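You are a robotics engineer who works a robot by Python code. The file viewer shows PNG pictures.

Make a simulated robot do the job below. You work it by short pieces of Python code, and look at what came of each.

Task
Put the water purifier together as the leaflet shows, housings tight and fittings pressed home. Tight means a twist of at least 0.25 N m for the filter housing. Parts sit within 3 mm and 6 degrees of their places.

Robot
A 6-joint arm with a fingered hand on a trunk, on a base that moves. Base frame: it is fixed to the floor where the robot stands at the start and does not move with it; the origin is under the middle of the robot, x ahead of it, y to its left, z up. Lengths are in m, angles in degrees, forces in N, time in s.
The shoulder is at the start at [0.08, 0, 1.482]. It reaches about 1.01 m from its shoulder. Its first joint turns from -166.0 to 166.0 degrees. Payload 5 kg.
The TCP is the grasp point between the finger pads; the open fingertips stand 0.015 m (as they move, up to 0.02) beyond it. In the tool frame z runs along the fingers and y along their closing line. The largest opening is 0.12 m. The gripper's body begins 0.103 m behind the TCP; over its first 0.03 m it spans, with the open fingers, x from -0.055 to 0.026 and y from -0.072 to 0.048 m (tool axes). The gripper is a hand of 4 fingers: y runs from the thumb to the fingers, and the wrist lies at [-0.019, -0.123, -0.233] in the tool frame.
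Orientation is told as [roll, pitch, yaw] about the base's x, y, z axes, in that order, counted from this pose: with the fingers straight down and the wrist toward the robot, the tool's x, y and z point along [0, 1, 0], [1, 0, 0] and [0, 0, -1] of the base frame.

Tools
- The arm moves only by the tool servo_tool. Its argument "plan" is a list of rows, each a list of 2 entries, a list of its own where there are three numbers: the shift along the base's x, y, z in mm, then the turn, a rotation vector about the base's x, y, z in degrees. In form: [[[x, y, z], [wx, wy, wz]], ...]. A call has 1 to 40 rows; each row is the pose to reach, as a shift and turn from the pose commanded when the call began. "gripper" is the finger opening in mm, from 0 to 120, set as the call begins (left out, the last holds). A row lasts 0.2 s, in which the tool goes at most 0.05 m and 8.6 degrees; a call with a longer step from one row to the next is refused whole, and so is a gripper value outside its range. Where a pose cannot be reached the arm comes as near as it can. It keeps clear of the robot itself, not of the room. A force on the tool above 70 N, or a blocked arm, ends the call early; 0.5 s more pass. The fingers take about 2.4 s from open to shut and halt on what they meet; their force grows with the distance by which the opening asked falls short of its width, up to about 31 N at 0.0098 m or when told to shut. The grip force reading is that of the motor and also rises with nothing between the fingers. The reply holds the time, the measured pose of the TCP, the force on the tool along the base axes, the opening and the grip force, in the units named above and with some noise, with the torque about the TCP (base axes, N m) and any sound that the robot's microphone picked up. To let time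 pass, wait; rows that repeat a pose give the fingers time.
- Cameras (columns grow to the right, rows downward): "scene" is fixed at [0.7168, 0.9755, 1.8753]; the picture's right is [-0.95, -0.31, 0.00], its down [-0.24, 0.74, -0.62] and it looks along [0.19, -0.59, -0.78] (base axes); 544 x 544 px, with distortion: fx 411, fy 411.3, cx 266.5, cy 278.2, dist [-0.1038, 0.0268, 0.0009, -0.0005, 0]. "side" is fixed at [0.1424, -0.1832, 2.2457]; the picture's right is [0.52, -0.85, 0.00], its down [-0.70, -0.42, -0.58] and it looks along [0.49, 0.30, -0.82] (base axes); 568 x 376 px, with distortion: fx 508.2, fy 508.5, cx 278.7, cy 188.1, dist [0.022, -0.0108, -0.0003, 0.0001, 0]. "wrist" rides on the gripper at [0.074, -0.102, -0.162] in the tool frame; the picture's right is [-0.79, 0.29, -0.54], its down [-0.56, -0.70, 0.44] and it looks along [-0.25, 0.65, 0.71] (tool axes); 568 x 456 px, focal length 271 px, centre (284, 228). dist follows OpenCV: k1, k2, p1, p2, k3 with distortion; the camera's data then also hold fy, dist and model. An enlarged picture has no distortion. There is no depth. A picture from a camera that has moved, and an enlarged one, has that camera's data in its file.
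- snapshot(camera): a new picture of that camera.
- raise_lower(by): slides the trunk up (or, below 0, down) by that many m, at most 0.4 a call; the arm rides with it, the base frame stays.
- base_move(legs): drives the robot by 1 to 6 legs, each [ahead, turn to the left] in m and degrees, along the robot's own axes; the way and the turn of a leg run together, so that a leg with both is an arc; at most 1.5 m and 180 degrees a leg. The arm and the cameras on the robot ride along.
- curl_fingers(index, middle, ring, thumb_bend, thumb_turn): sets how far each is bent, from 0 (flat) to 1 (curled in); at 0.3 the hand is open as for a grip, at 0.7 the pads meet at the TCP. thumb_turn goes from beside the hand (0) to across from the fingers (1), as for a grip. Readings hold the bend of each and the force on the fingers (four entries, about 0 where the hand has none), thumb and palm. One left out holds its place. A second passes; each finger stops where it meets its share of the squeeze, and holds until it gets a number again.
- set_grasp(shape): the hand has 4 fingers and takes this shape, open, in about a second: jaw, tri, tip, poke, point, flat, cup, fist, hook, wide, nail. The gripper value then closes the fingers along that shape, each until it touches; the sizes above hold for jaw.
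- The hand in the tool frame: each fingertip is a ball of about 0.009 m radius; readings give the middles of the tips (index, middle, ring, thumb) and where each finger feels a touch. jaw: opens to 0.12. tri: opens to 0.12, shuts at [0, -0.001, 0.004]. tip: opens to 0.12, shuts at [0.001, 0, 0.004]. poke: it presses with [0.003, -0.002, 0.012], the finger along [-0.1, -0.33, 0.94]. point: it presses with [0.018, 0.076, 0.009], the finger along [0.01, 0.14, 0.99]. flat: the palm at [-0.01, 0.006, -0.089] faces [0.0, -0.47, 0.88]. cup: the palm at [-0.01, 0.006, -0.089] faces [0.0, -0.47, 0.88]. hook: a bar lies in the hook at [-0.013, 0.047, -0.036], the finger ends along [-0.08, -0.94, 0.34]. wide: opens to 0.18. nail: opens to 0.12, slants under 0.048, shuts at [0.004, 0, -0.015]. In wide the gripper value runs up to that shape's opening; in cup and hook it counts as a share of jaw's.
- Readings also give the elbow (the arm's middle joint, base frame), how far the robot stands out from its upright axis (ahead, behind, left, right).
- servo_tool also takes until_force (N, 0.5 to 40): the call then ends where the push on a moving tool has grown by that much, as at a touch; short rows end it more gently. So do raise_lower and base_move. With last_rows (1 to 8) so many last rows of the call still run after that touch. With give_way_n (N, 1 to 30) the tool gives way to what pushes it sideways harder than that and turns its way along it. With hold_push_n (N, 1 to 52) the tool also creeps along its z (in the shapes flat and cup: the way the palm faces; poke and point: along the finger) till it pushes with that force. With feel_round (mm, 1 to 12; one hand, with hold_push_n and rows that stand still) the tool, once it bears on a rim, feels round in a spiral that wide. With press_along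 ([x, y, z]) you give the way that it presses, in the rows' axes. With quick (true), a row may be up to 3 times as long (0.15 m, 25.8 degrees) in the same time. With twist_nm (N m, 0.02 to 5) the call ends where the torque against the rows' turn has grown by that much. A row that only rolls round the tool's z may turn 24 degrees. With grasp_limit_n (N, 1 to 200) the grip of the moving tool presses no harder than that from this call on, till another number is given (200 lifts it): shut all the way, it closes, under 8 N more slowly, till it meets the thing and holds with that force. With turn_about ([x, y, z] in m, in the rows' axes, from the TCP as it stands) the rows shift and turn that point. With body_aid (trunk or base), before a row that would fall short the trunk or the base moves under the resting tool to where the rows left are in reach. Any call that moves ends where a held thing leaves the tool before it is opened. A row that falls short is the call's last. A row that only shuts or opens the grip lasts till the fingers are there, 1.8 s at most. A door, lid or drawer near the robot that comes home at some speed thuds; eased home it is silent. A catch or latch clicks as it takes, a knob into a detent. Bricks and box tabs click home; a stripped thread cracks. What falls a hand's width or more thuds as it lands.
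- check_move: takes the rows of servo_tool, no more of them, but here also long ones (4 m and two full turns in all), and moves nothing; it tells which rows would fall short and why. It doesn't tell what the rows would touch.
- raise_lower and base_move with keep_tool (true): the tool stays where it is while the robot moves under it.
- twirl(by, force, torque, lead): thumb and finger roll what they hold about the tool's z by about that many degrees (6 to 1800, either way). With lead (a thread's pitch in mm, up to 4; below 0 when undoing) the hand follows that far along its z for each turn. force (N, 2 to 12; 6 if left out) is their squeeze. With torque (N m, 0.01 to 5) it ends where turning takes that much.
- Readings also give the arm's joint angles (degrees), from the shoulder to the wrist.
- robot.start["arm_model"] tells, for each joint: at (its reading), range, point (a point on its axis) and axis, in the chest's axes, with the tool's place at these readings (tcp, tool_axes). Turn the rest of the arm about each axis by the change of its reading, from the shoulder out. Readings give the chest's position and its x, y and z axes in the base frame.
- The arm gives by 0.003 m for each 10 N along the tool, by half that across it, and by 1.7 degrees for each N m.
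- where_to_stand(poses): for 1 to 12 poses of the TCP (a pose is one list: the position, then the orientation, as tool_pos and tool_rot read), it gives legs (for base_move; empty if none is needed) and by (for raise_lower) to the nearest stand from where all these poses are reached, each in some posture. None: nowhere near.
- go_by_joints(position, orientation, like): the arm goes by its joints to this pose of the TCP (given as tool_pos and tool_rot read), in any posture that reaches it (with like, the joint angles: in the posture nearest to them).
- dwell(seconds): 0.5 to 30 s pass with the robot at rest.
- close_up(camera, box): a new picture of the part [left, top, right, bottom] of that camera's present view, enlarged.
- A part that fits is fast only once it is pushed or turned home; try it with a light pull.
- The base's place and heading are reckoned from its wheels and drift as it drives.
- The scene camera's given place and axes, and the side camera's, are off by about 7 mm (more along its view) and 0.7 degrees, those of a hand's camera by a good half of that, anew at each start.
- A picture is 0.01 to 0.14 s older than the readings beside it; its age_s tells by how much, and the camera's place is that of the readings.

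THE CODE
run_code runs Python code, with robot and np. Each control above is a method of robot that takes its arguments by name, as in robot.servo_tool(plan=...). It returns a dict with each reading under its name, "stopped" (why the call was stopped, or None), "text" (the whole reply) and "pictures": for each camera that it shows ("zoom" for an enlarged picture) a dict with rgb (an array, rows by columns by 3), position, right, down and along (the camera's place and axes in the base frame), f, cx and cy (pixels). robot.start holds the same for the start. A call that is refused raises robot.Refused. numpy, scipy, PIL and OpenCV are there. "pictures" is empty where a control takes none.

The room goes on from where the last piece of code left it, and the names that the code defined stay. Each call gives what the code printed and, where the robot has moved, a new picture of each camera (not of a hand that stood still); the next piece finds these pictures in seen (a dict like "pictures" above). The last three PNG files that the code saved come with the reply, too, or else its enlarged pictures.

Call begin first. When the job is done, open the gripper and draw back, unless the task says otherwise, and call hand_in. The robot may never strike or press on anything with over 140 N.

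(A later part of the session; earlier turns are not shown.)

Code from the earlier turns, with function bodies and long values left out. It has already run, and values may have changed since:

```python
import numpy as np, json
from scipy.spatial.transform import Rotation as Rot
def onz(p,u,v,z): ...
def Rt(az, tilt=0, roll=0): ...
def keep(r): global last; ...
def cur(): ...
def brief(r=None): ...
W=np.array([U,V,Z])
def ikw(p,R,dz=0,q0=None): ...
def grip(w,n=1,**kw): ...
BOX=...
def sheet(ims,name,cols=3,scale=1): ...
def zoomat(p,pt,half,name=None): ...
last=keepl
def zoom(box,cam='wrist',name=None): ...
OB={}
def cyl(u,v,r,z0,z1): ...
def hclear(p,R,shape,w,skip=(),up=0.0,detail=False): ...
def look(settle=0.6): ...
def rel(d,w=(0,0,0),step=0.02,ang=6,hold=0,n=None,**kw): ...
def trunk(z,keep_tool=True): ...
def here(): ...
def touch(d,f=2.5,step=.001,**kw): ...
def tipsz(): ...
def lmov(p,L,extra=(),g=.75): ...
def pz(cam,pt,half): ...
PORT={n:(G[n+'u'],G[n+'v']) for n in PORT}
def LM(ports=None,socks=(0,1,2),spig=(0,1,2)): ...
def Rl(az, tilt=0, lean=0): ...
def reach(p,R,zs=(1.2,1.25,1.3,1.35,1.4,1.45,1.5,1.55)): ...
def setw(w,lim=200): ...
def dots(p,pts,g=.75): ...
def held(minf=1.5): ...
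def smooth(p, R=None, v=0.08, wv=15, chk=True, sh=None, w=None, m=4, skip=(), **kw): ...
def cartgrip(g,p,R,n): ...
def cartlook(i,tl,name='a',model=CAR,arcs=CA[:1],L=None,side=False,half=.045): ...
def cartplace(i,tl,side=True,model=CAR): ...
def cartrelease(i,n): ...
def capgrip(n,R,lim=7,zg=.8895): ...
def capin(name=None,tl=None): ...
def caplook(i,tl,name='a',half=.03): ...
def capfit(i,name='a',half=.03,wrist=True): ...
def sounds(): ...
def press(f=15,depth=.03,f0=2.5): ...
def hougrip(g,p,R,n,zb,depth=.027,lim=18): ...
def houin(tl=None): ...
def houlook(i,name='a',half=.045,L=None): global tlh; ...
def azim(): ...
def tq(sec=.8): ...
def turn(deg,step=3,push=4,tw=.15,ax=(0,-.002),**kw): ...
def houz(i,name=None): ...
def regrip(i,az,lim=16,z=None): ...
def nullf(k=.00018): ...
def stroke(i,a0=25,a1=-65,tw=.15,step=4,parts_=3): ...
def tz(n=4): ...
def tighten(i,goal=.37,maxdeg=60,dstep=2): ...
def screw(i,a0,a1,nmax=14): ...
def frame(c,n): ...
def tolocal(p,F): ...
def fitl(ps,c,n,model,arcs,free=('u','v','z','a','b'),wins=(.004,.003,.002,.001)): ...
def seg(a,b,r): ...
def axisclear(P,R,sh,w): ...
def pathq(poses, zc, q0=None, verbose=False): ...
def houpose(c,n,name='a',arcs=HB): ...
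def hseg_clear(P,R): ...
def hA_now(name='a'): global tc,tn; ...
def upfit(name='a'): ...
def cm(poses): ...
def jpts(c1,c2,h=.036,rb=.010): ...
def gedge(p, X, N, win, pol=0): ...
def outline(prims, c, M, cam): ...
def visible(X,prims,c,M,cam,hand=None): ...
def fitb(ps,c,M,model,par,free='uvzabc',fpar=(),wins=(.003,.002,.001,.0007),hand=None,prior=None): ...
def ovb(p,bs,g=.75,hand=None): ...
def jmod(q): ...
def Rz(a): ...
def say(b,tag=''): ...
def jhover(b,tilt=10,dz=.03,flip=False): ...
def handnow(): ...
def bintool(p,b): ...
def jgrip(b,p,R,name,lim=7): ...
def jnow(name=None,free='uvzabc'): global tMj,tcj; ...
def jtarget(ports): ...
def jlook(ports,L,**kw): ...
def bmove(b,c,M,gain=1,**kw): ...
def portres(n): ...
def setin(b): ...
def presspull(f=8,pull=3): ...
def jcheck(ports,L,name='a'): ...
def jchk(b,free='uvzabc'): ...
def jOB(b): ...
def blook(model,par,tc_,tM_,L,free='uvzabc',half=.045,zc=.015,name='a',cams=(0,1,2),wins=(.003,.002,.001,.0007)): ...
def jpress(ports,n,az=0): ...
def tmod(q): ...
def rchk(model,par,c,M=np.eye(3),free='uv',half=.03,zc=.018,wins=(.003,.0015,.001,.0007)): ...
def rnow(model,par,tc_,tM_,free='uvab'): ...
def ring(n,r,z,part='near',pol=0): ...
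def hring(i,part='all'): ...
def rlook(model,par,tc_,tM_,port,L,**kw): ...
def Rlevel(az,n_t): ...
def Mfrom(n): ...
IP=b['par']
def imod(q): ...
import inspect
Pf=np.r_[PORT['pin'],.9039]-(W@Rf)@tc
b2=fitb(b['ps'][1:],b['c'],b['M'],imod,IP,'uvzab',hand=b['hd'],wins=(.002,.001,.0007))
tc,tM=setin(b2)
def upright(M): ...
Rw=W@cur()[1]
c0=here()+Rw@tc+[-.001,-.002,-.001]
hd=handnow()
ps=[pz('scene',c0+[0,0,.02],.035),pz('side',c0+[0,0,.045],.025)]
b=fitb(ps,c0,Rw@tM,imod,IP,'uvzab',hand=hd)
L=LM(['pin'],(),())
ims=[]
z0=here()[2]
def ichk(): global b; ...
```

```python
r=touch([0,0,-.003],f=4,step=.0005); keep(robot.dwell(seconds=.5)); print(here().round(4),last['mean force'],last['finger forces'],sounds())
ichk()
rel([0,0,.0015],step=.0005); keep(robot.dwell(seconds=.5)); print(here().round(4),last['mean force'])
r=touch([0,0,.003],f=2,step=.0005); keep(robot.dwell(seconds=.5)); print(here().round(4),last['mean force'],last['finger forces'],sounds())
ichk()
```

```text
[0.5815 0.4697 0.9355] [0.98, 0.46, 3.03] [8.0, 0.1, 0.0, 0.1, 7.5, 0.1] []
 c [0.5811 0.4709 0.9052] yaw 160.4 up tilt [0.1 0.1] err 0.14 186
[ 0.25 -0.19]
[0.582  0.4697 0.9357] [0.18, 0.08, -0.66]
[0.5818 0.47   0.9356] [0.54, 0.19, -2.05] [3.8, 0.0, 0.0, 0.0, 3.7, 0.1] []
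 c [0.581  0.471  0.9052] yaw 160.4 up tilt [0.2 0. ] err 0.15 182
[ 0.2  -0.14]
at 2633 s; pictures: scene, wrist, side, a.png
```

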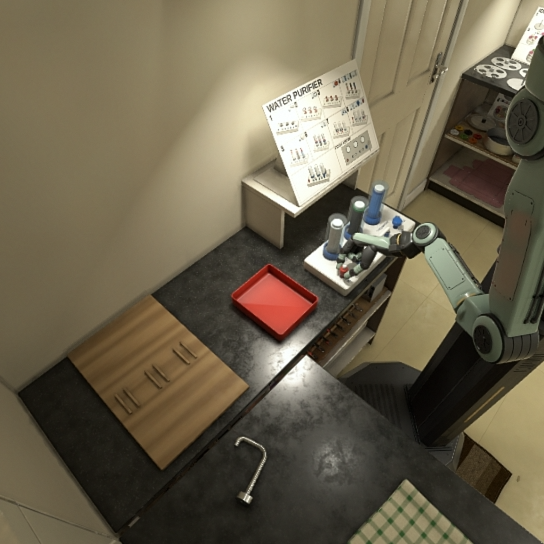

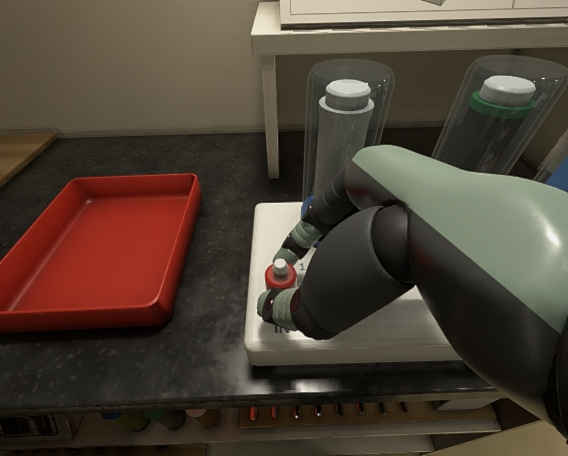

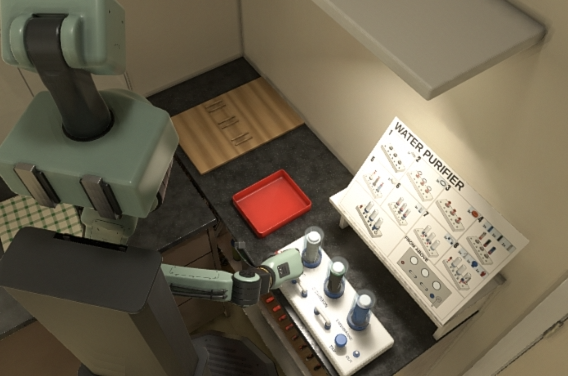

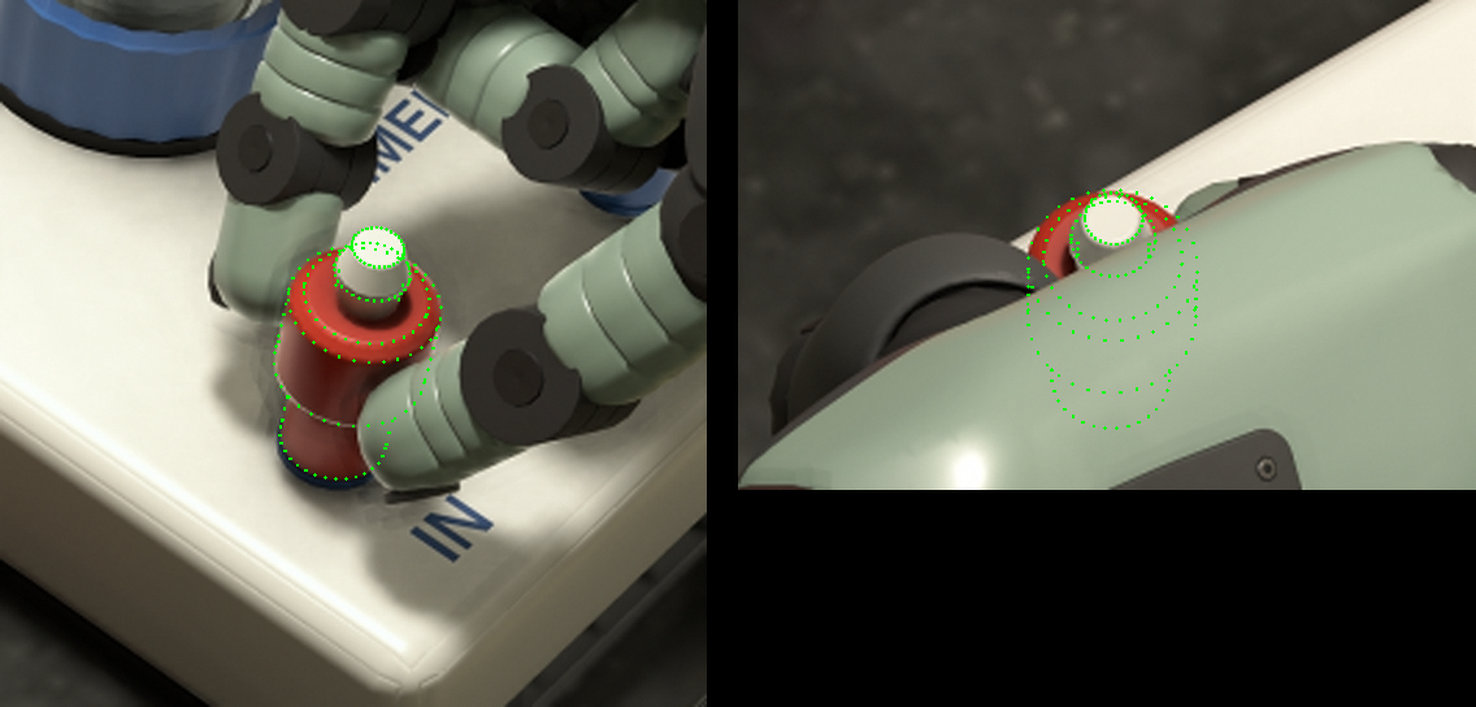

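```python
rel([0,0,-.001],step=.0005); 
print(hclear(here(),cur()[1],'tip',30,detail=True))
setw(30); brief(); print(tipsz())
rel([0,0,.021],step=.004,until_force=2.5); brief()
grip(3,2,grasp_limit_n=6); keep(robot.dwell(seconds=1)); brief(); print(tipsz(),last['touch'])
b['hz']=here()[2]; ichk()
```

```text
[('white', 8.3), ('J12', 10.2), ('pin', 13.4)]
t 2635.8 uvz [0.5821 0.4692 0.9355] rot [36.0, -1.2, -43.7] F [-0.3, -0.4, -0.2] T [0.04, 0.02, -0.01] w 0.0302 g 0.1 ff [0.1, 0.1, 0.0, 0.0, 0.1, 0.1] stop None
[[0.9, 23.8, 4.7], [0.1, -25.0, 4.2]]
t 2637.4 uvz [0.5819 0.4703 0.9557] rot [36.0, -1.2, -43.7] F [-0.1, 0.9, 0.7] T [-0.01, -0.01, -0.03] w 0.0309 g 0.0 ff [0.0, 0.0, 0.0, 0.0, 0.0, 0.1] stop None
t 2640.1 uvz [0.5818 0.4703 0.9559] rot [36.0, -1.2, -43.7] F [1.3, 0.8, 0.4] T [0.02, 0.01, 0.01] w 0.0043 g 3.5 ff [3.9, 0.0, 0.0, 0.1, 4.6, 0.0] stop None
[[2.6, 10.0, 4.4], [-0.1, -14.0, 4.4]] [[0.0003, 0.0043, 0.0062], None, None, [-0.0026, -0.0068, 0.0048]]
 c [0.5886 0.456  0.8844] yaw 160.4 up tilt [ 1.8 -1.4] err 0.22 116
[  7.79 -15.12]
at 2640 s; pictures: scene, wrist, side, a.png
```

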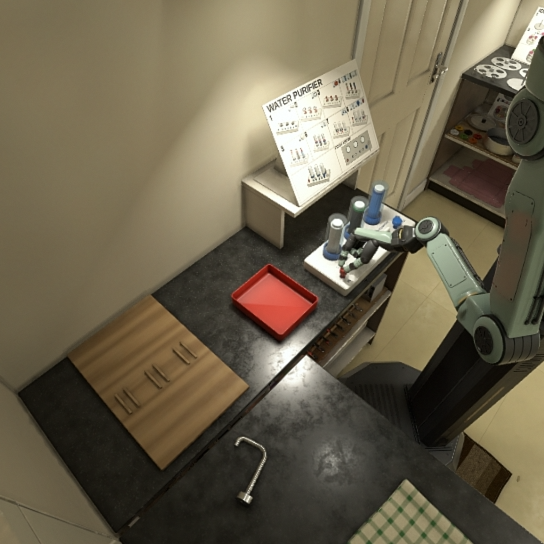

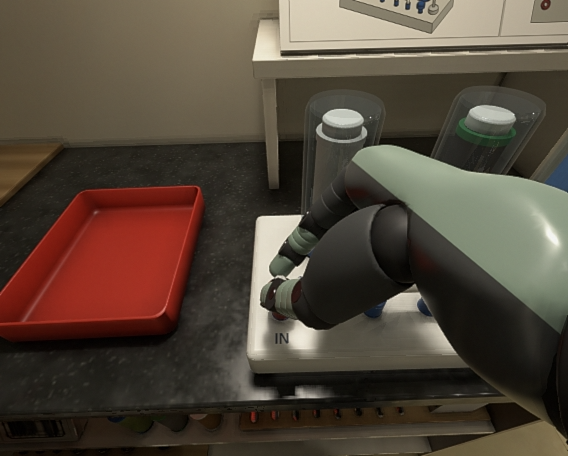

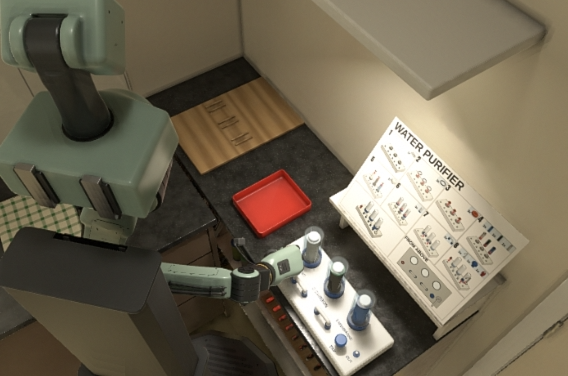

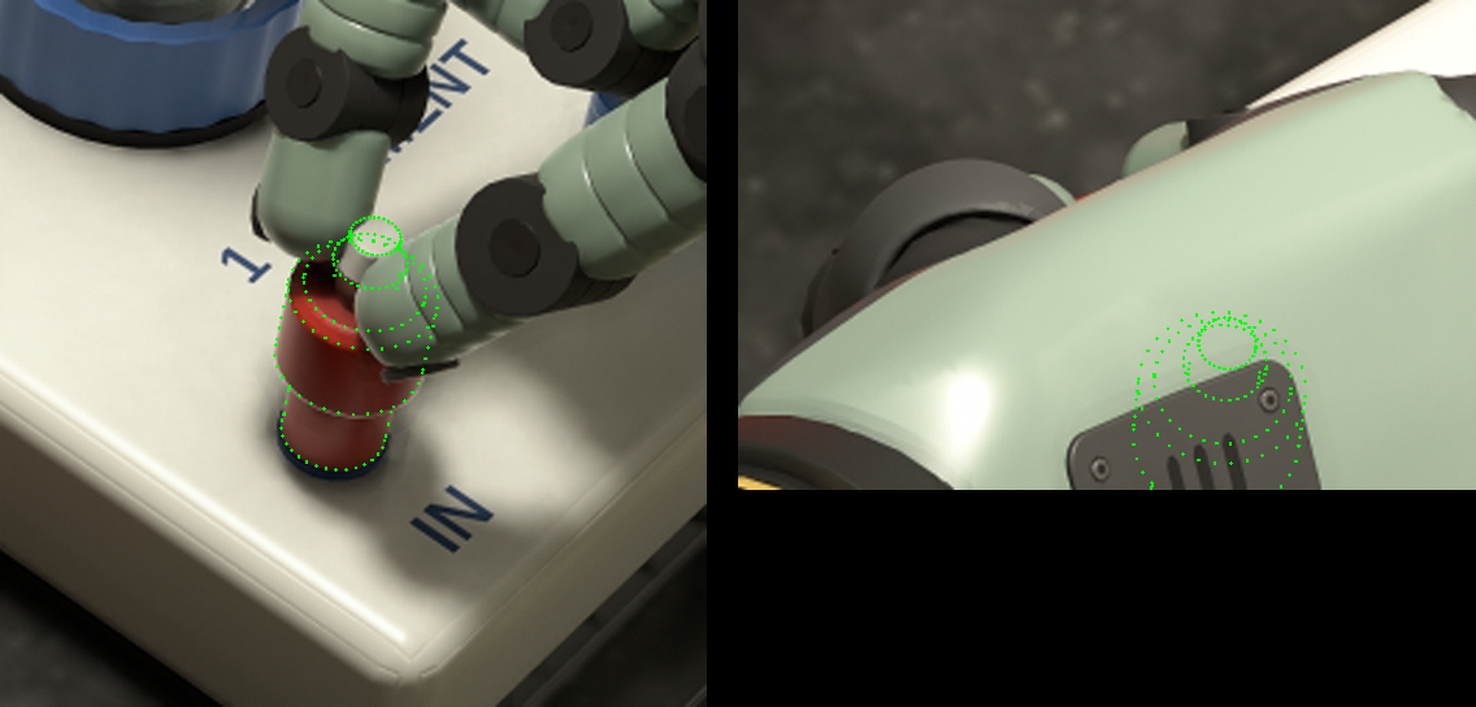

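```python
r=touch([0,0,-.008],f=10,step=.0006); s=sounds(); keep(robot.dwell(seconds=.5)); print(here().round(4),last['mean force'],last['finger forces'],s,sounds(),last['width'],last['touch'])
z1=pz('scene',np.r_[PORT['pin'],.925],.035)
rel([0,0,.002],step=.001); setw(24); 
rel([0,0,.04],step=.005,until_force=3); brief()
OB['INL']=[cyl(*PORT['pin'],.012,.903,.954)] if False else None
OB.pop('INL'); print(OB['TAP'], OB['fau'])
ps=[pz('scene',np.r_[PORT['pin'],.925],.035)]
b=fitb(ps,np.r_[PORT['pin'],.9052],np.eye(3),imod,IP,'z',hand=handnow()); say(b)
sheet([z1['rgb'],ovb(ps[0],[b],1,hand=None)],'a',2,1.3)
```

```text
[0.5817 0.4694 0.9544] [-0.21, 1.51, 3.15] [5.6, 0.1, 0.0, 0.1, 6.8, 0.1] [] [] 0.0058 [[-0.0002, 0.0044, 0.0046], None, None, [-0.0004, -0.0071, 0.0057]]
t 2647.6 uvz [0.5824 0.4691 0.9962] rot [36.0, -1.2, -43.7] F [0.0, -0.3, 0.6] T [-0.02, 0.04, 0.02] w 0.0243 g 0.0 ff [0.1, 0.0, 0.0, 0.0, 0.0, 0.0] stop None
[('c', np.float64(0.5823134603612773), np.float64(0.17635363572290166), 0.0085, 0.903, 0.922), ('c', np.float64(0.5823134603612773), np.float64(0.17635363572290166), 0.0165, 0.921, 0.938)] [('s', array([0.36 , 1.1  , 0.875]), array([0.4  , 0.99 , 0.862]), 0.006), ('s', array([0.4  , 0.99 , 0.862]), array([0.465, 1.01 , 0.862]), 0.006), ('c', 0.36, 1.097, 0.021, 0.857, 0.897)]
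 c [0.5808 0.4711 0.9056] yaw 0.0 up tilt [0. 0.] err 0.3 160
at 2648 s; pictures: scene, wrist, side, a.png
```

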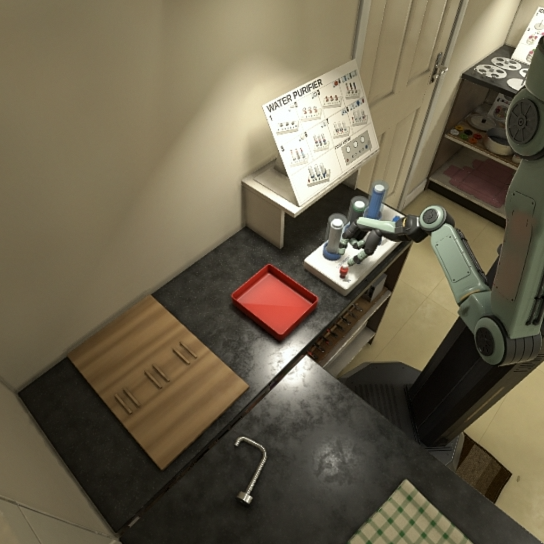

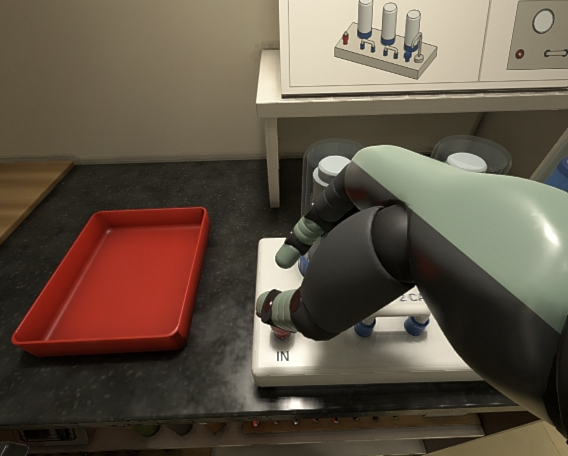

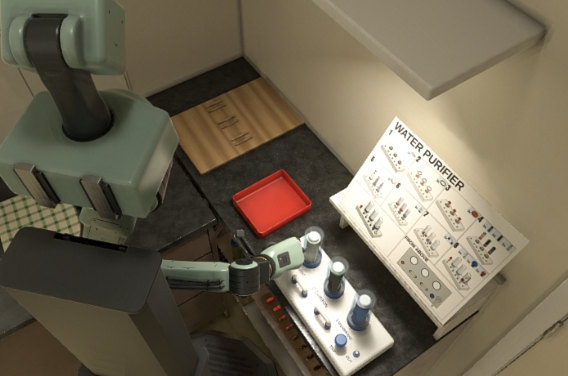

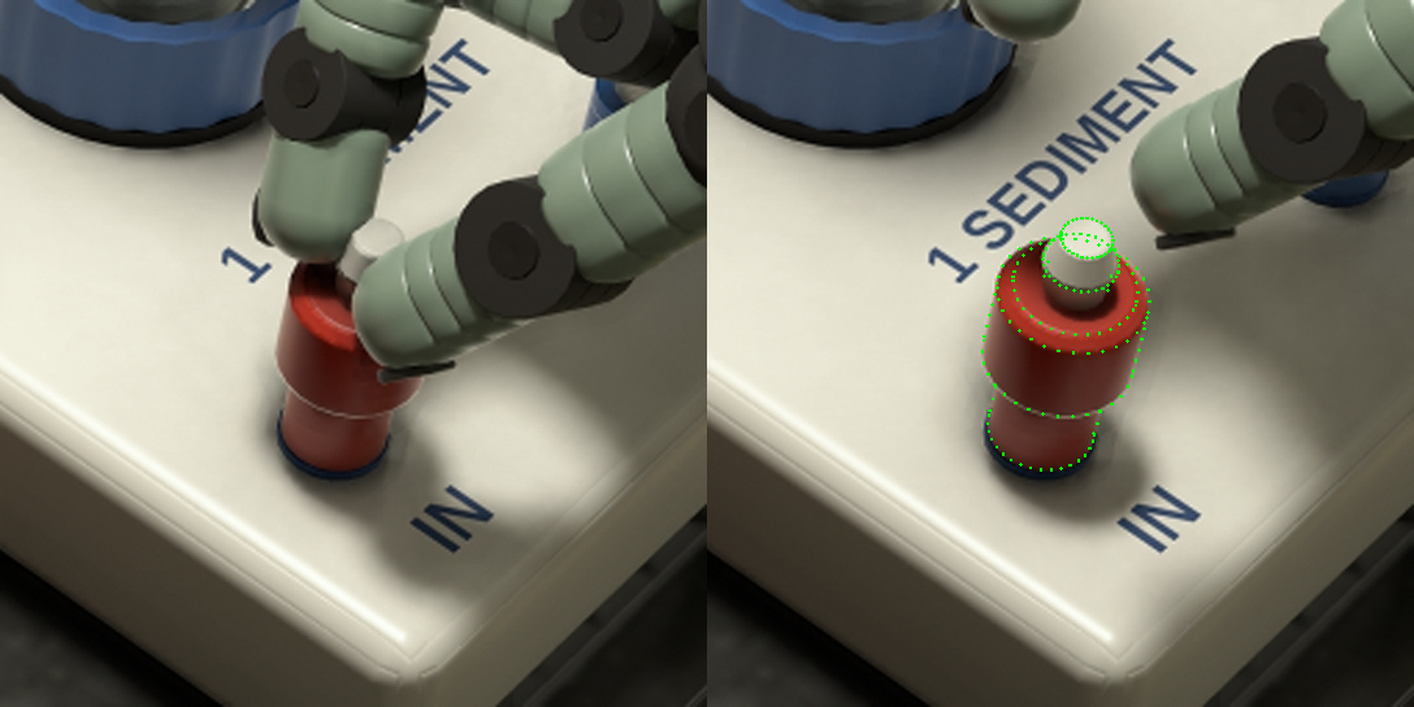

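```python
OB['INL']=[cyl(*PORT['pin'],.012,.903,.954)]
smooth(Pf+[0,0,.15],v=.05,sh='tip',w=24,m=5)
smooth([.60,.41,1.12],v=.06,sh='tip',w=24,m=8)
smooth([.63,.36,1.14],Rl(-18,10,-30),v=.06,sh='tip',w=24,m=8)
p=look(); brief()
```

```text
t 2654.7 uvz [0.6292 0.3604 1.1398] rot [30.5, -8.9, -48.8] F [-0.5, 0.1, 0.6] T [-0.01, 0.0, -0.01] w 0.0243 g 0.1 ff [0.1, 0.0, 0.0, 0.1, 0.1, 0.0] stop None
at 2655 s; pictures: scene, wrist, side
```

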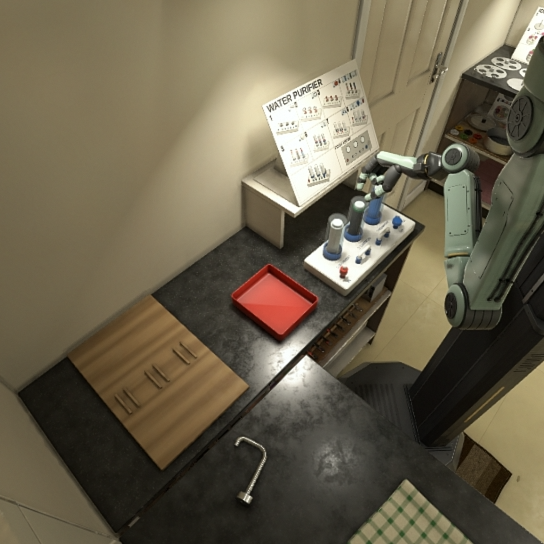

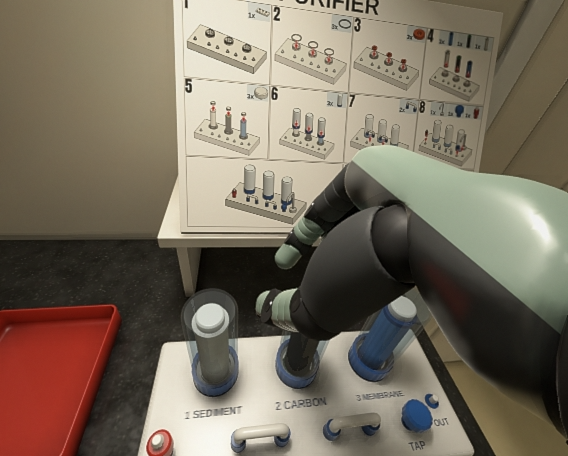

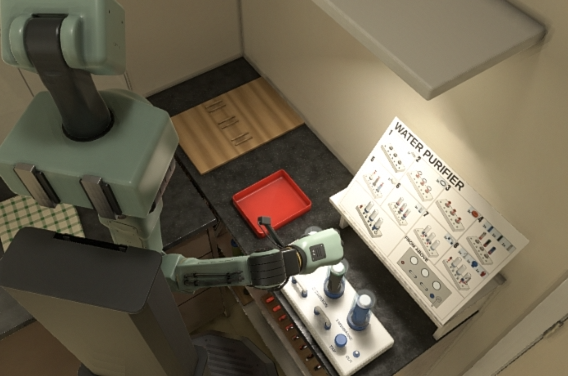

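```python
z1=zoom([215,150,325,238]); z2=zoom([385,240,465,315],'side'); z3=zoom([215,425,295,510],'scene'); z4=zoom([410,95,500,167])
sheet([z1['rgb'],z2['rgb'],z3['rgb'],z4['rgb']],'a',2,1.3)
```

```text
at 2655 s; pictures: a.png
```

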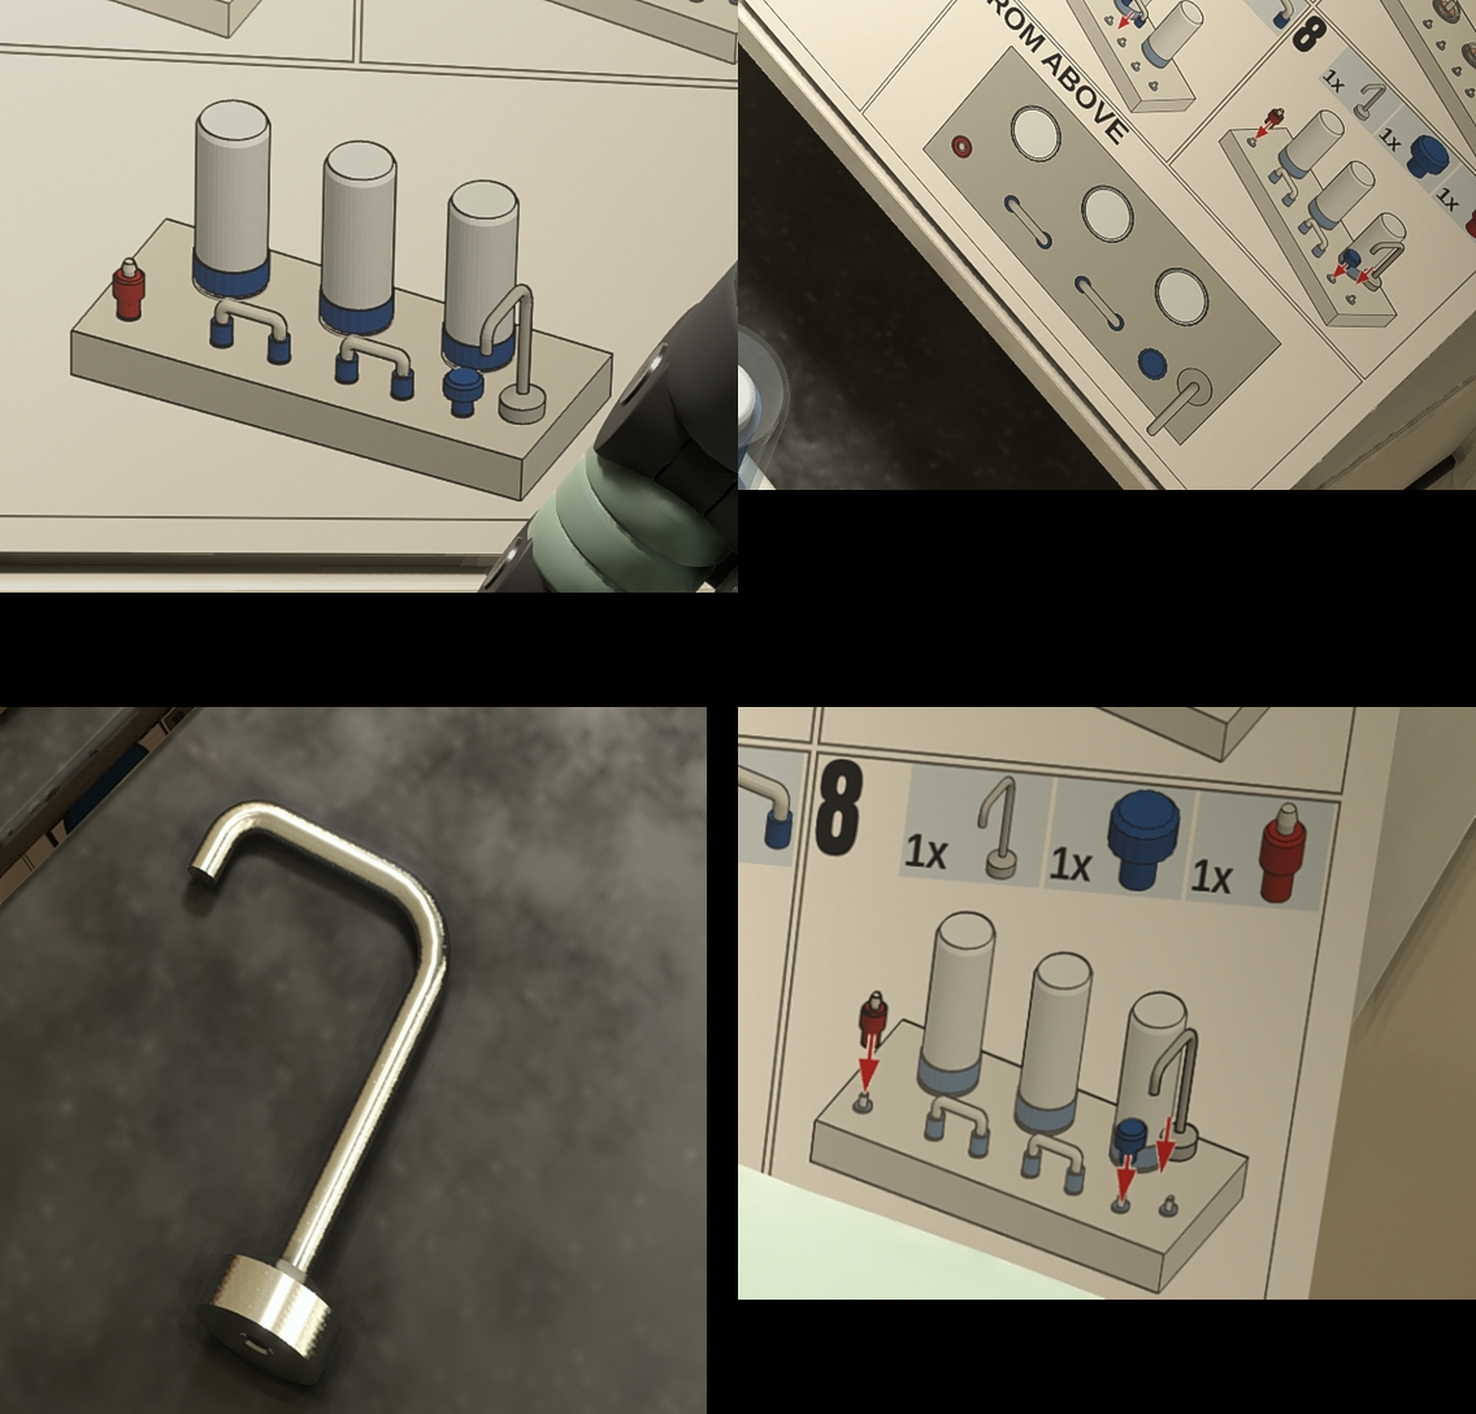

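```python
print(BOX); print([ (j['range']) for j in robot.start['arm_model']['joints']] if 'joints' in robot.start['arm_model'] else robot.start['arm_model'])
zS=zoom([215,425,295,510],'scene'); print(zS['rgb'].shape)
```

```text
{'wall': ([0.97, -1, 0], [2, 2, 3]), 'lshelf': ([0.765, 0.02, 1.03], [1, 0.5, 1.085]), 'leaf': ([0.8, 0.03, 1.08], [1, 0.48, 1.2]), 'leaf2': ([0.84, 0.03, 1.2], [1, 0.48, 1.38]), 'lside': ([0.8, 0.44, 0.8], [1, 0.5, 1.05]), 'wshelf': ([0.69, 0.2, 1.64], [1, 1, 1.75]), 'top': ([0.51, 0, 0], [1, 1.4, 0.857]), 'top2': ([-1, 0.72, 0], [0.52, 1.4, 0.86]), 'back': ([-1, 1.33, 0], [2, 2, 3]), 'board': ([0.54, 0.895, 0], [0.97, 1.195, 0.869]), 'pur': ([0.54, 0.105, 0], [0.712, 0.502, 0.903]), 'tray': ([0.57, 0.58, 0], [0.79, 0.755, 0.89])}
{'at': [35.2, 45.0, 0.0, 85.06, 20.5, -97.91, -26.45], 'range': [[-164.0, 164.0], [-66.0, 124.0], [0.0, 0.0], [2.0, 147.0], [-164.0, 164.0], [-115.0, 115.0], [-172.0, 172.0]], 'point': [[0.0798, 0.0002, 0.1051], [0.0798, 0.0002, 0.0001], [0.1504, -0.0496, -0.0863], [0.3375, -0.1816, -0.2604], [0.4258, -0.2439, -0.22], [0.5704, -0.3459, -0.0712], [0.6125, -0.3459, -0.1271]], 'axis': [[0.0001, -0.0001, -1.0], [-0.5765, -0.8171, 0.0], [0.0, 0.0, 0.0], [-0.5765, -0.8171, 0.0], [0.6253, -0.4411, 0.6437], [-0.3558, -0.8953, -0.268], [0.6019, -0.0001, -0.7986]], 'slides': [False, False, False, False, False, False, False], 'tcp': [0.6933, -0.3265, -0.3042], 'tool_axes': [[0.0, 1.0, -0.0001], [1.0, 0.0, 0.0001], [0.0001, -0.0001, -1.0]]}
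(544, 544, 3)
at 2655 s; pictures: 3651_zoom.png
```

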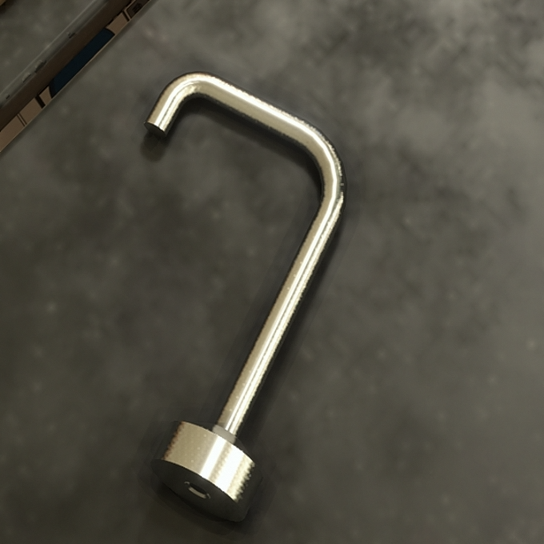

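```python
def fmod(q):
    # origin: middle of the base's underside; z up the stem; x toward the spout
    pr=[((0,0,0),(0,0,q['hb']),q['R'],(1,1,5)),((0,0,q['hb']+.002),(0,0,q['H']-q['b1']),q['rt'],(0,0,24))]
    a=np.linspace(0,np.pi/2,7); P_=[(q['b1']*(1-np.cos(t)),0,q['H']-q['b1']+q['b1']*np.sin(t)) for t in a]
    pr+=[(P_[i],P_[i+1],q['rt'],(0,0,1)) for i in range(6)]
    pr.append(((q['b1'],0,q['H']),(q['A']-q['b2'],0,q['H']),q['rt'],(0,0,12)))
    P_=[(q['A']-q['b2']+q['b2']*np.sin(t),0,q['H']-q['b2']+q['b2']*np.cos(t)) for t in a]
    pr+=[(P_[i],P_[i+1],q['rt'],(0,0,1)) for i in range(6)]
    pr.append(((q['A'],0,q['H']-q['b2']),(q['A'],0,q['zs']),q['rt'],(0,1,4))); return pr
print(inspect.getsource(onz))
pts={'foot':((197,490),.8577+.019),'st0':((226,428),.8577+.017),'st1':((332,195),.8577+.006),'ar0':((300,132),.8577+.0047),'ar1':((200,84),.8577+.0047),'tip':((155,128),.8577+.008)}
FPt={k:np.array(onz(zS,px,z)) for k,(px,z) in pts.items()}
for k,v in FPt.items(): print(k,v.round(4))
pF=np.array([.375,1.05,.872])
for ln in (54,45):
    for az in (140,160,180,190,200,210):
        print('pick',ln,az,reach(pF,Rl(az,0,ln)))
pO=np.r_[PORT['pout'],.958]
for ln in (-45,-35):
    for az in (20,0,-20,-45,-70,-90,-120):
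        print('place',ln,az,reach(pO,Rl(az,0,ln)),hclear(pO,Rl(az,0,ln),'tip',20))
```

```text
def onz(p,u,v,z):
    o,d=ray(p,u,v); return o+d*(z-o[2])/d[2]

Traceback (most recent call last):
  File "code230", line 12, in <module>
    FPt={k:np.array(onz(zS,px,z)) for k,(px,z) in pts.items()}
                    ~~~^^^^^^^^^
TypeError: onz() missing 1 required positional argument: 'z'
at 2655 s; pictures: none, as the robot has not moved
```

```python
FPt={k:W@np.array(onz(zS,*px,z)) for k,(px,z) in pts.items()}
for k,v in FPt.items(): print(k,v.round(4))
pF=np.array([.375,1.05,.872])
for ln in (54,45):
    for az in (140,160,180,190,200,210):
        print('pick',ln,az,reach(pF,Rl(az,0,ln)))
pO=np.r_[PORT['pout'],.958]
for ln in (-45,-35):
    for az in (20,0,-20,-45,-70,-90,-120):
        print('place',ln,az,reach(pO,Rl(az,0,ln)),hclear(pO,Rl(az,0,ln),'tip',20))
```

```text
foot [0.3556 1.1071 0.8767]
st0 [0.3627 1.0859 0.8747]
st1 [0.393  1.0001 0.8637]
ar0 [0.4186 0.9919 0.8624]
ar1 [0.46   1.0066 0.8624]
tip [0.4597 1.0311 0.8657]
pick 54 140 [1.2, 1.25, 1.3, 1.35, 1.4, 1.45, 1.5, 1.55]
pick 54 160 [1.2, 1.25, 1.3, 1.35, 1.4, 1.45, 1.5, 1.55]
pick 54 180 [1.2, 1.25, 1.3, 1.35, 1.4, 1.45, 1.5, 1.55]
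pick 54 190 [1.2, 1.25, 1.3, 1.35, 1.4, 1.45, 1.5]
pick 54 200 [1.2, 1.25, 1.3, 1.35, 1.4, 1.45, 1.5]
pick 54 210 [1.3, 1.35, 1.4, 1.45]
pick 45 140 [1.2, 1.25, 1.3, 1.35, 1.4, 1.45, 1.5, 1.55]
pick 45 160 [1.2, 1.25, 1.3, 1.35, 1.4, 1.45, 1.5, 1.55]
pick 45 180 [1.2, 1.25, 1.3, 1.35, 1.4, 1.45, 1.5, 1.55]
pick 45 190 [1.2, 1.25, 1.3, 1.35, 1.4, 1.45, 1.5, 1.55]
pick 45 200 [1.25, 1.3, 1.35, 1.4, 1.45, 1.5]
pick 45 210 [1.35, 1.4, 1.45]
place -45 20 [] (25.9, 'TAP')
place -45 0 [] (20.0, 'TAP')
place -45 -20 [1.35, 1.4, 1.45, 1.5, 1.55] (14.9, 'TAP')
place -45 -45 [1.25, 1.3, 1.35, 1.4, 1.45, 1.5, 1.55] (11.2, 'TAP')
place -45 -70 [1.2, 1.25, 1.3, 1.35, 1.4, 1.45, 1.5, 1.55] (11.3, 'TAP')
place -45 -90 [1.25, 1.3, 1.35, 1.4, 1.45, 1.5, 1.55] (14.1, 'TAP')
place -45 -120 [1.25, 1.3, 1.35, 1.4, 1.45, 1.5, 1.55] (20.1, 'TAP')
place -35 20 [1.55] (26.2, 'TAP')
place -35 0 [1.45, 1.5, 1.55] (20.2, 'TAP')
place -35 -20 [1.35, 1.4, 1.45, 1.5, 1.55] (15.0, 'TAP')
place -35 -45 [1.25, 1.3, 1.35, 1.4, 1.45, 1.5, 1.55] (11.0, 'TAP')
place -35 -70 [1.25, 1.3, 1.35, 1.4, 1.45, 1.5, 1.55] (10.8, 'TAP')
place -35 -90 [1.25, 1.3, 1.35, 1.4, 1.45, 1.5, 1.55] (13.5, 'TAP')
place -35 -120 [1.25, 1.3, 1.35, 1.4, 1.45, 1.5, 1.55] (20.8, 'TAP')
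at 2655 s; pictures: none, as the robot has not moved
```

```python
for zz in (.958,.985):
  pO=np.r_[PORT['pout'],zz]
  for ln in (-45,-40,-35,-30):
    for az in (0,-5,-10,-20):
        q,e=ikw(pO,Rl(az,0,ln),0,np.array([10,45,0,60,10,-70,-10.])); q2,e2=ikw(pO+[0,0,.05],Rl(az,0,ln),0,q)
        print(zz,ln,az,q.round(0),round(e,1),q2[5].round(0),round(e2,1))
for az,ln in ((0,-42),(-10,-42),(-20,-40),(-30,-35)):
    R_=Rl(az,0,ln); print(az,ln,cm([((.60,.25,1.14),R_),((.6,.13,1.14),R_),(np.r_[PORT['pout'],1.0],R_),(np.r_[PORT['pout'],.958],R_),(np.r_[PORT['pout'],.935],R_)]))
```

```text
0.958 -45 0 [ 114.   28.    0.   51.   51. -101.  -53.] 0.0 -107.0 0.0
0.958 -45 -5 [115.  25.   0.  56.  53. -99. -49.] 0.0 -105.0 0.0
0.958 -45 -10 [116.  22.   0.  61.  54. -97. -45.] 0.0 -103.0 0.0
0.958 -45 -20 [117.  16.   0.  70.  55. -92. -38.] 0.0 -97.0 0.0
0.958 -40 0 [ 113.   25.    0.   59.   50. -101.  -52.] 0.0 -106.0 0.0
0.958 -40 -5 [114.  22.   0.  63.  51. -99. -48.] 0.0 -104.0 0.0
0.958 -40 -10 [115.  19.   0.  68.  51. -96. -45.] 0.0 -102.0 0.0
0.958 -40 -20 [116.  14.   0.  76.  52. -91. -37.] 0.0 -96.0 0.0
0.958 -35 0 [ 113.   22.    0.   66.   48. -100.  -52.] 0.0 -105.0 0.0
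0.958 -35 -5 [114.  19.   0.  70.  49. -97. -48.] 0.0 -103.0 0.0
0.958 -35 -10 [114.  17.   0.  74.  49. -95. -45.] 0.0 -101.0 0.0
0.958 -35 -20 [115.  12.   0.  81.  49. -90. -37.] 0.0 -95.0 0.0
0.958 -30 0 [112.  19.   0.  72.  46. -98. -53.] 0.0 -104.0 0.0
0.958 -30 -5 [113.  17.   0.  76.  46. -96. -49.] 0.0 -102.0 0.0
0.958 -30 -10 [113.  14.   0.  79.  46. -94. -45.] 0.0 -99.0 0.0
0.958 -30 -20 [114.  10.   0.  85.  46. -88. -37.] 0.0 -94.0 0.0
0.985 -45 0 [ 114.   27.    0.   58.   52. -105.  -48.] 0.0 -110.0 0.0
0.985 -45 -5 [ 115.   24.    0.   63.   54. -103.  -45.] 0.0 -108.0 0.0
0.985 -45 -10 [ 116.   21.    0.   67.   54. -100.  -41.] 0.0 -105.0 0.0
0.985 -45 -20 [117.  15.   0.  75.  56. -95. -34.] 0.0 -100.0 0.0
0.985 -40 0 [ 113.   24.    0.   65.   51. -104.  -48.] 0.0 -109.0 0.0
0.985 -40 -5 [ 114.   21.    0.   69.   51. -102.  -45.] 0.0 -107.0 0.0
0.985 -40 -10 [115.  19.   0.  73.  52. -99. -41.] 0.0 -104.0 0.0
0.985 -40 -20 [116.  13.   0.  81.  52. -94. -34.] 0.0 -99.0 0.0
0.985 -35 0 [ 113.   21.    0.   71.   49. -103.  -49.] 0.0 -108.0 0.0
0.985 -35 -5 [ 114.   19.    0.   75.   49. -101.  -45.] 0.0 -106.0 0.0
0.985 -35 -10 [114.  16.   0.  78.  49. -98. -41.] 0.0 -103.0 0.0
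0.985 -35 -20 [115.  12.   0.  85.  49. -93. -34.] 0.0 -98.0 0.0
0.985 -30 0 [ 112.   19.    0.   77.   46. -102.  -49.] 0.0 -107.0 0.0
0.985 -30 -5 [113.  17.   0.  80.  47. -99. -45.] 0.0 -105.0 0.0
0.985 -30 -10 [113.  14.   0.  84.  47. -97. -42.] 0.0 -102.0 0.0
0.985 -30 -20 [114.  10.   0.  90.  46. -91. -34.] 0.0 -97.0 0.0
0 -42 would fall short: row 1, 2 (row 1: joint 5 at its end (1 is at the shoulder); short by 0.014 m and 3.0 degrees; another posture of the arm reaches the last pose; with body_aid the robot looks for a place from which the rows are in reach)
-10 -42 every row is in reach
-20 -40 every row is in reach
-30 -35 every row is in reach
at 2655 s; pictures: scene, wrist, side
```

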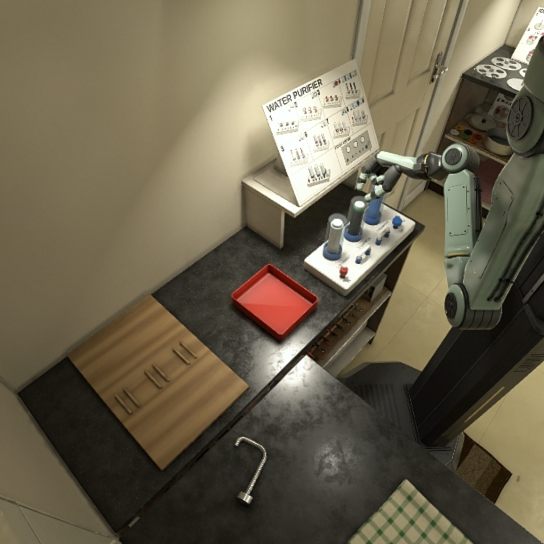

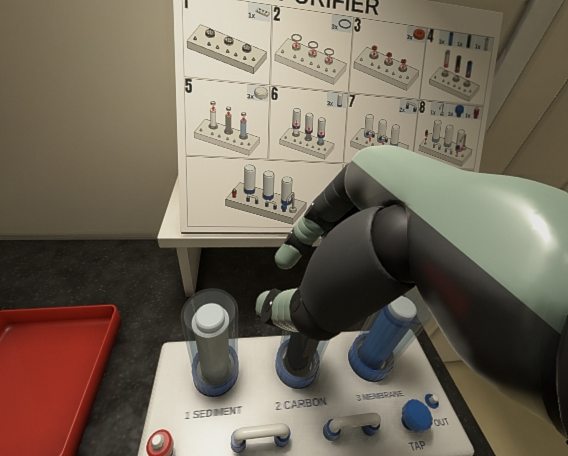

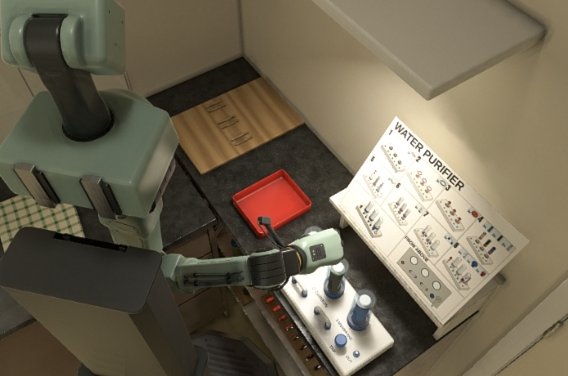

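```python
smooth([.66,.42,1.14],Rl(0,0,-15),v=.08,sh='tip',w=24,m=10)
smooth([.69,.62,1.12],Rt(10),v=.1,sh='tip',w=24,m=10)
smooth([.62,.85,1.08],Rt(55),v=.12,wv=25,sh='tip',w=24,m=10)
trunk(1.42)
smooth([.45,1.00,1.0],Rt(110),v=.12,wv=25,sh='tip',w=24,m=10); brief()
p=look(); zA=zoomat(p,[.405,1.045,.868],.085); sheet([zA['rgb']],'a',1,1.5)
```

```text
t 2669.2 uvz [0.4511 1.0005 1.0002] rot [0.3, 0.2, 84.3] F [0.4, 1.1, -0.3] T [0.05, 0.0, 0.0] w 0.0243 g 0.1 ff [0.0, 0.0, 0.1, 0.0, 0.0, 0.0] stop None
at 2670 s; pictures: scene, wrist, side, a.png
```

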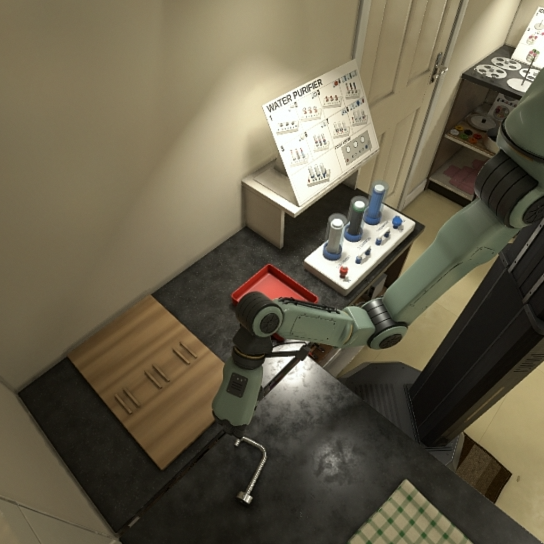

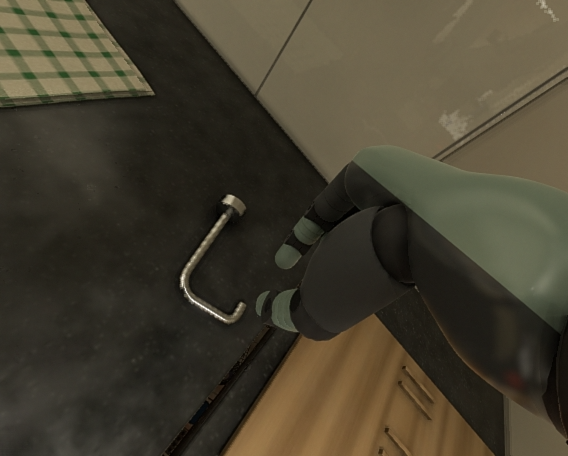

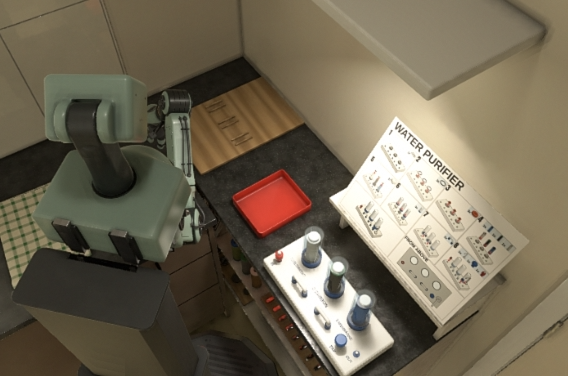

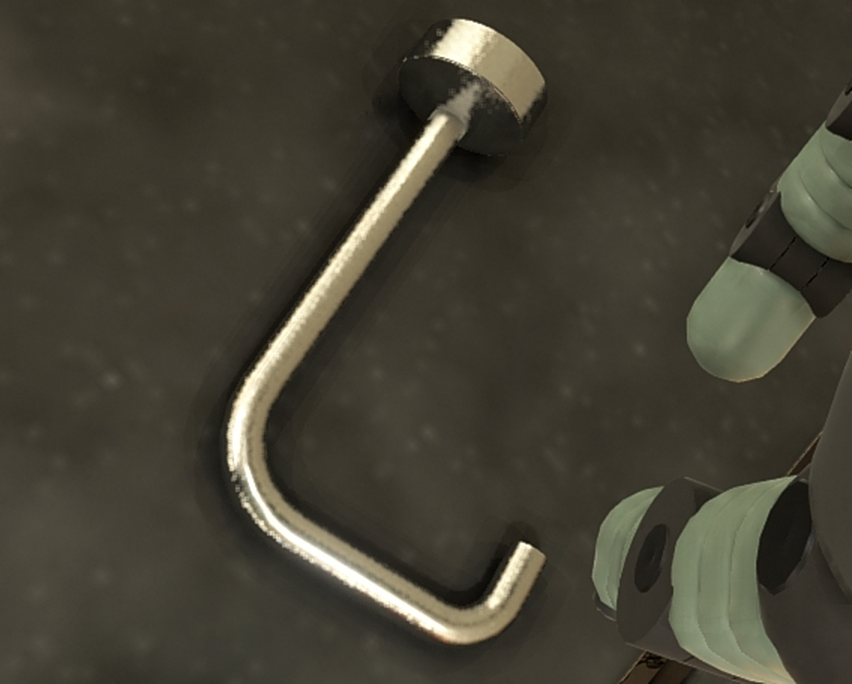

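```python
hA_=handnow()
smooth([.47,1.06,.97],Rt(160),v=.08,wv=25,sh='tip',w=24,m=10)
p=look(); zB=zoomat(p,[.405,1.045,.868],.085); hB_=handnow()
smooth([.44,.98,.95],Rl(170,0,30),v=.08,wv=20,sh='tip',w=24,m=10)
p=look(); zC=zoomat(p,[.405,1.045,.868],.085); hC_=handnow()
FP=dict(R=.018,hb=.015,rt=.0047,H=.131,A=.074,b1=.022,b2=.013,zs=.108)
ez=FPt['st1']-FPt['foot']; ez/=np.linalg.norm(ez); ex=np.cross([0,0,1.],ez); ex/=np.linalg.norm(ex); print(ez,ex)
MF=np.c_[ex,np.cross(ez,ex),ez]; cF=FPt['foot'].copy()
b0=dict(c=cF,M=MF,par=FP,model=fmod)
sheet([ovb(z,[b0],1,hand=None) for z in (zS,zA,zB,zC)],'a',2,1.2)
```

```text
[ 0.3281 -0.9378 -0.114 ] [ 0.9439  0.3302 -0.    ]
at 2676 s; pictures: scene, wrist, side, a.png
```

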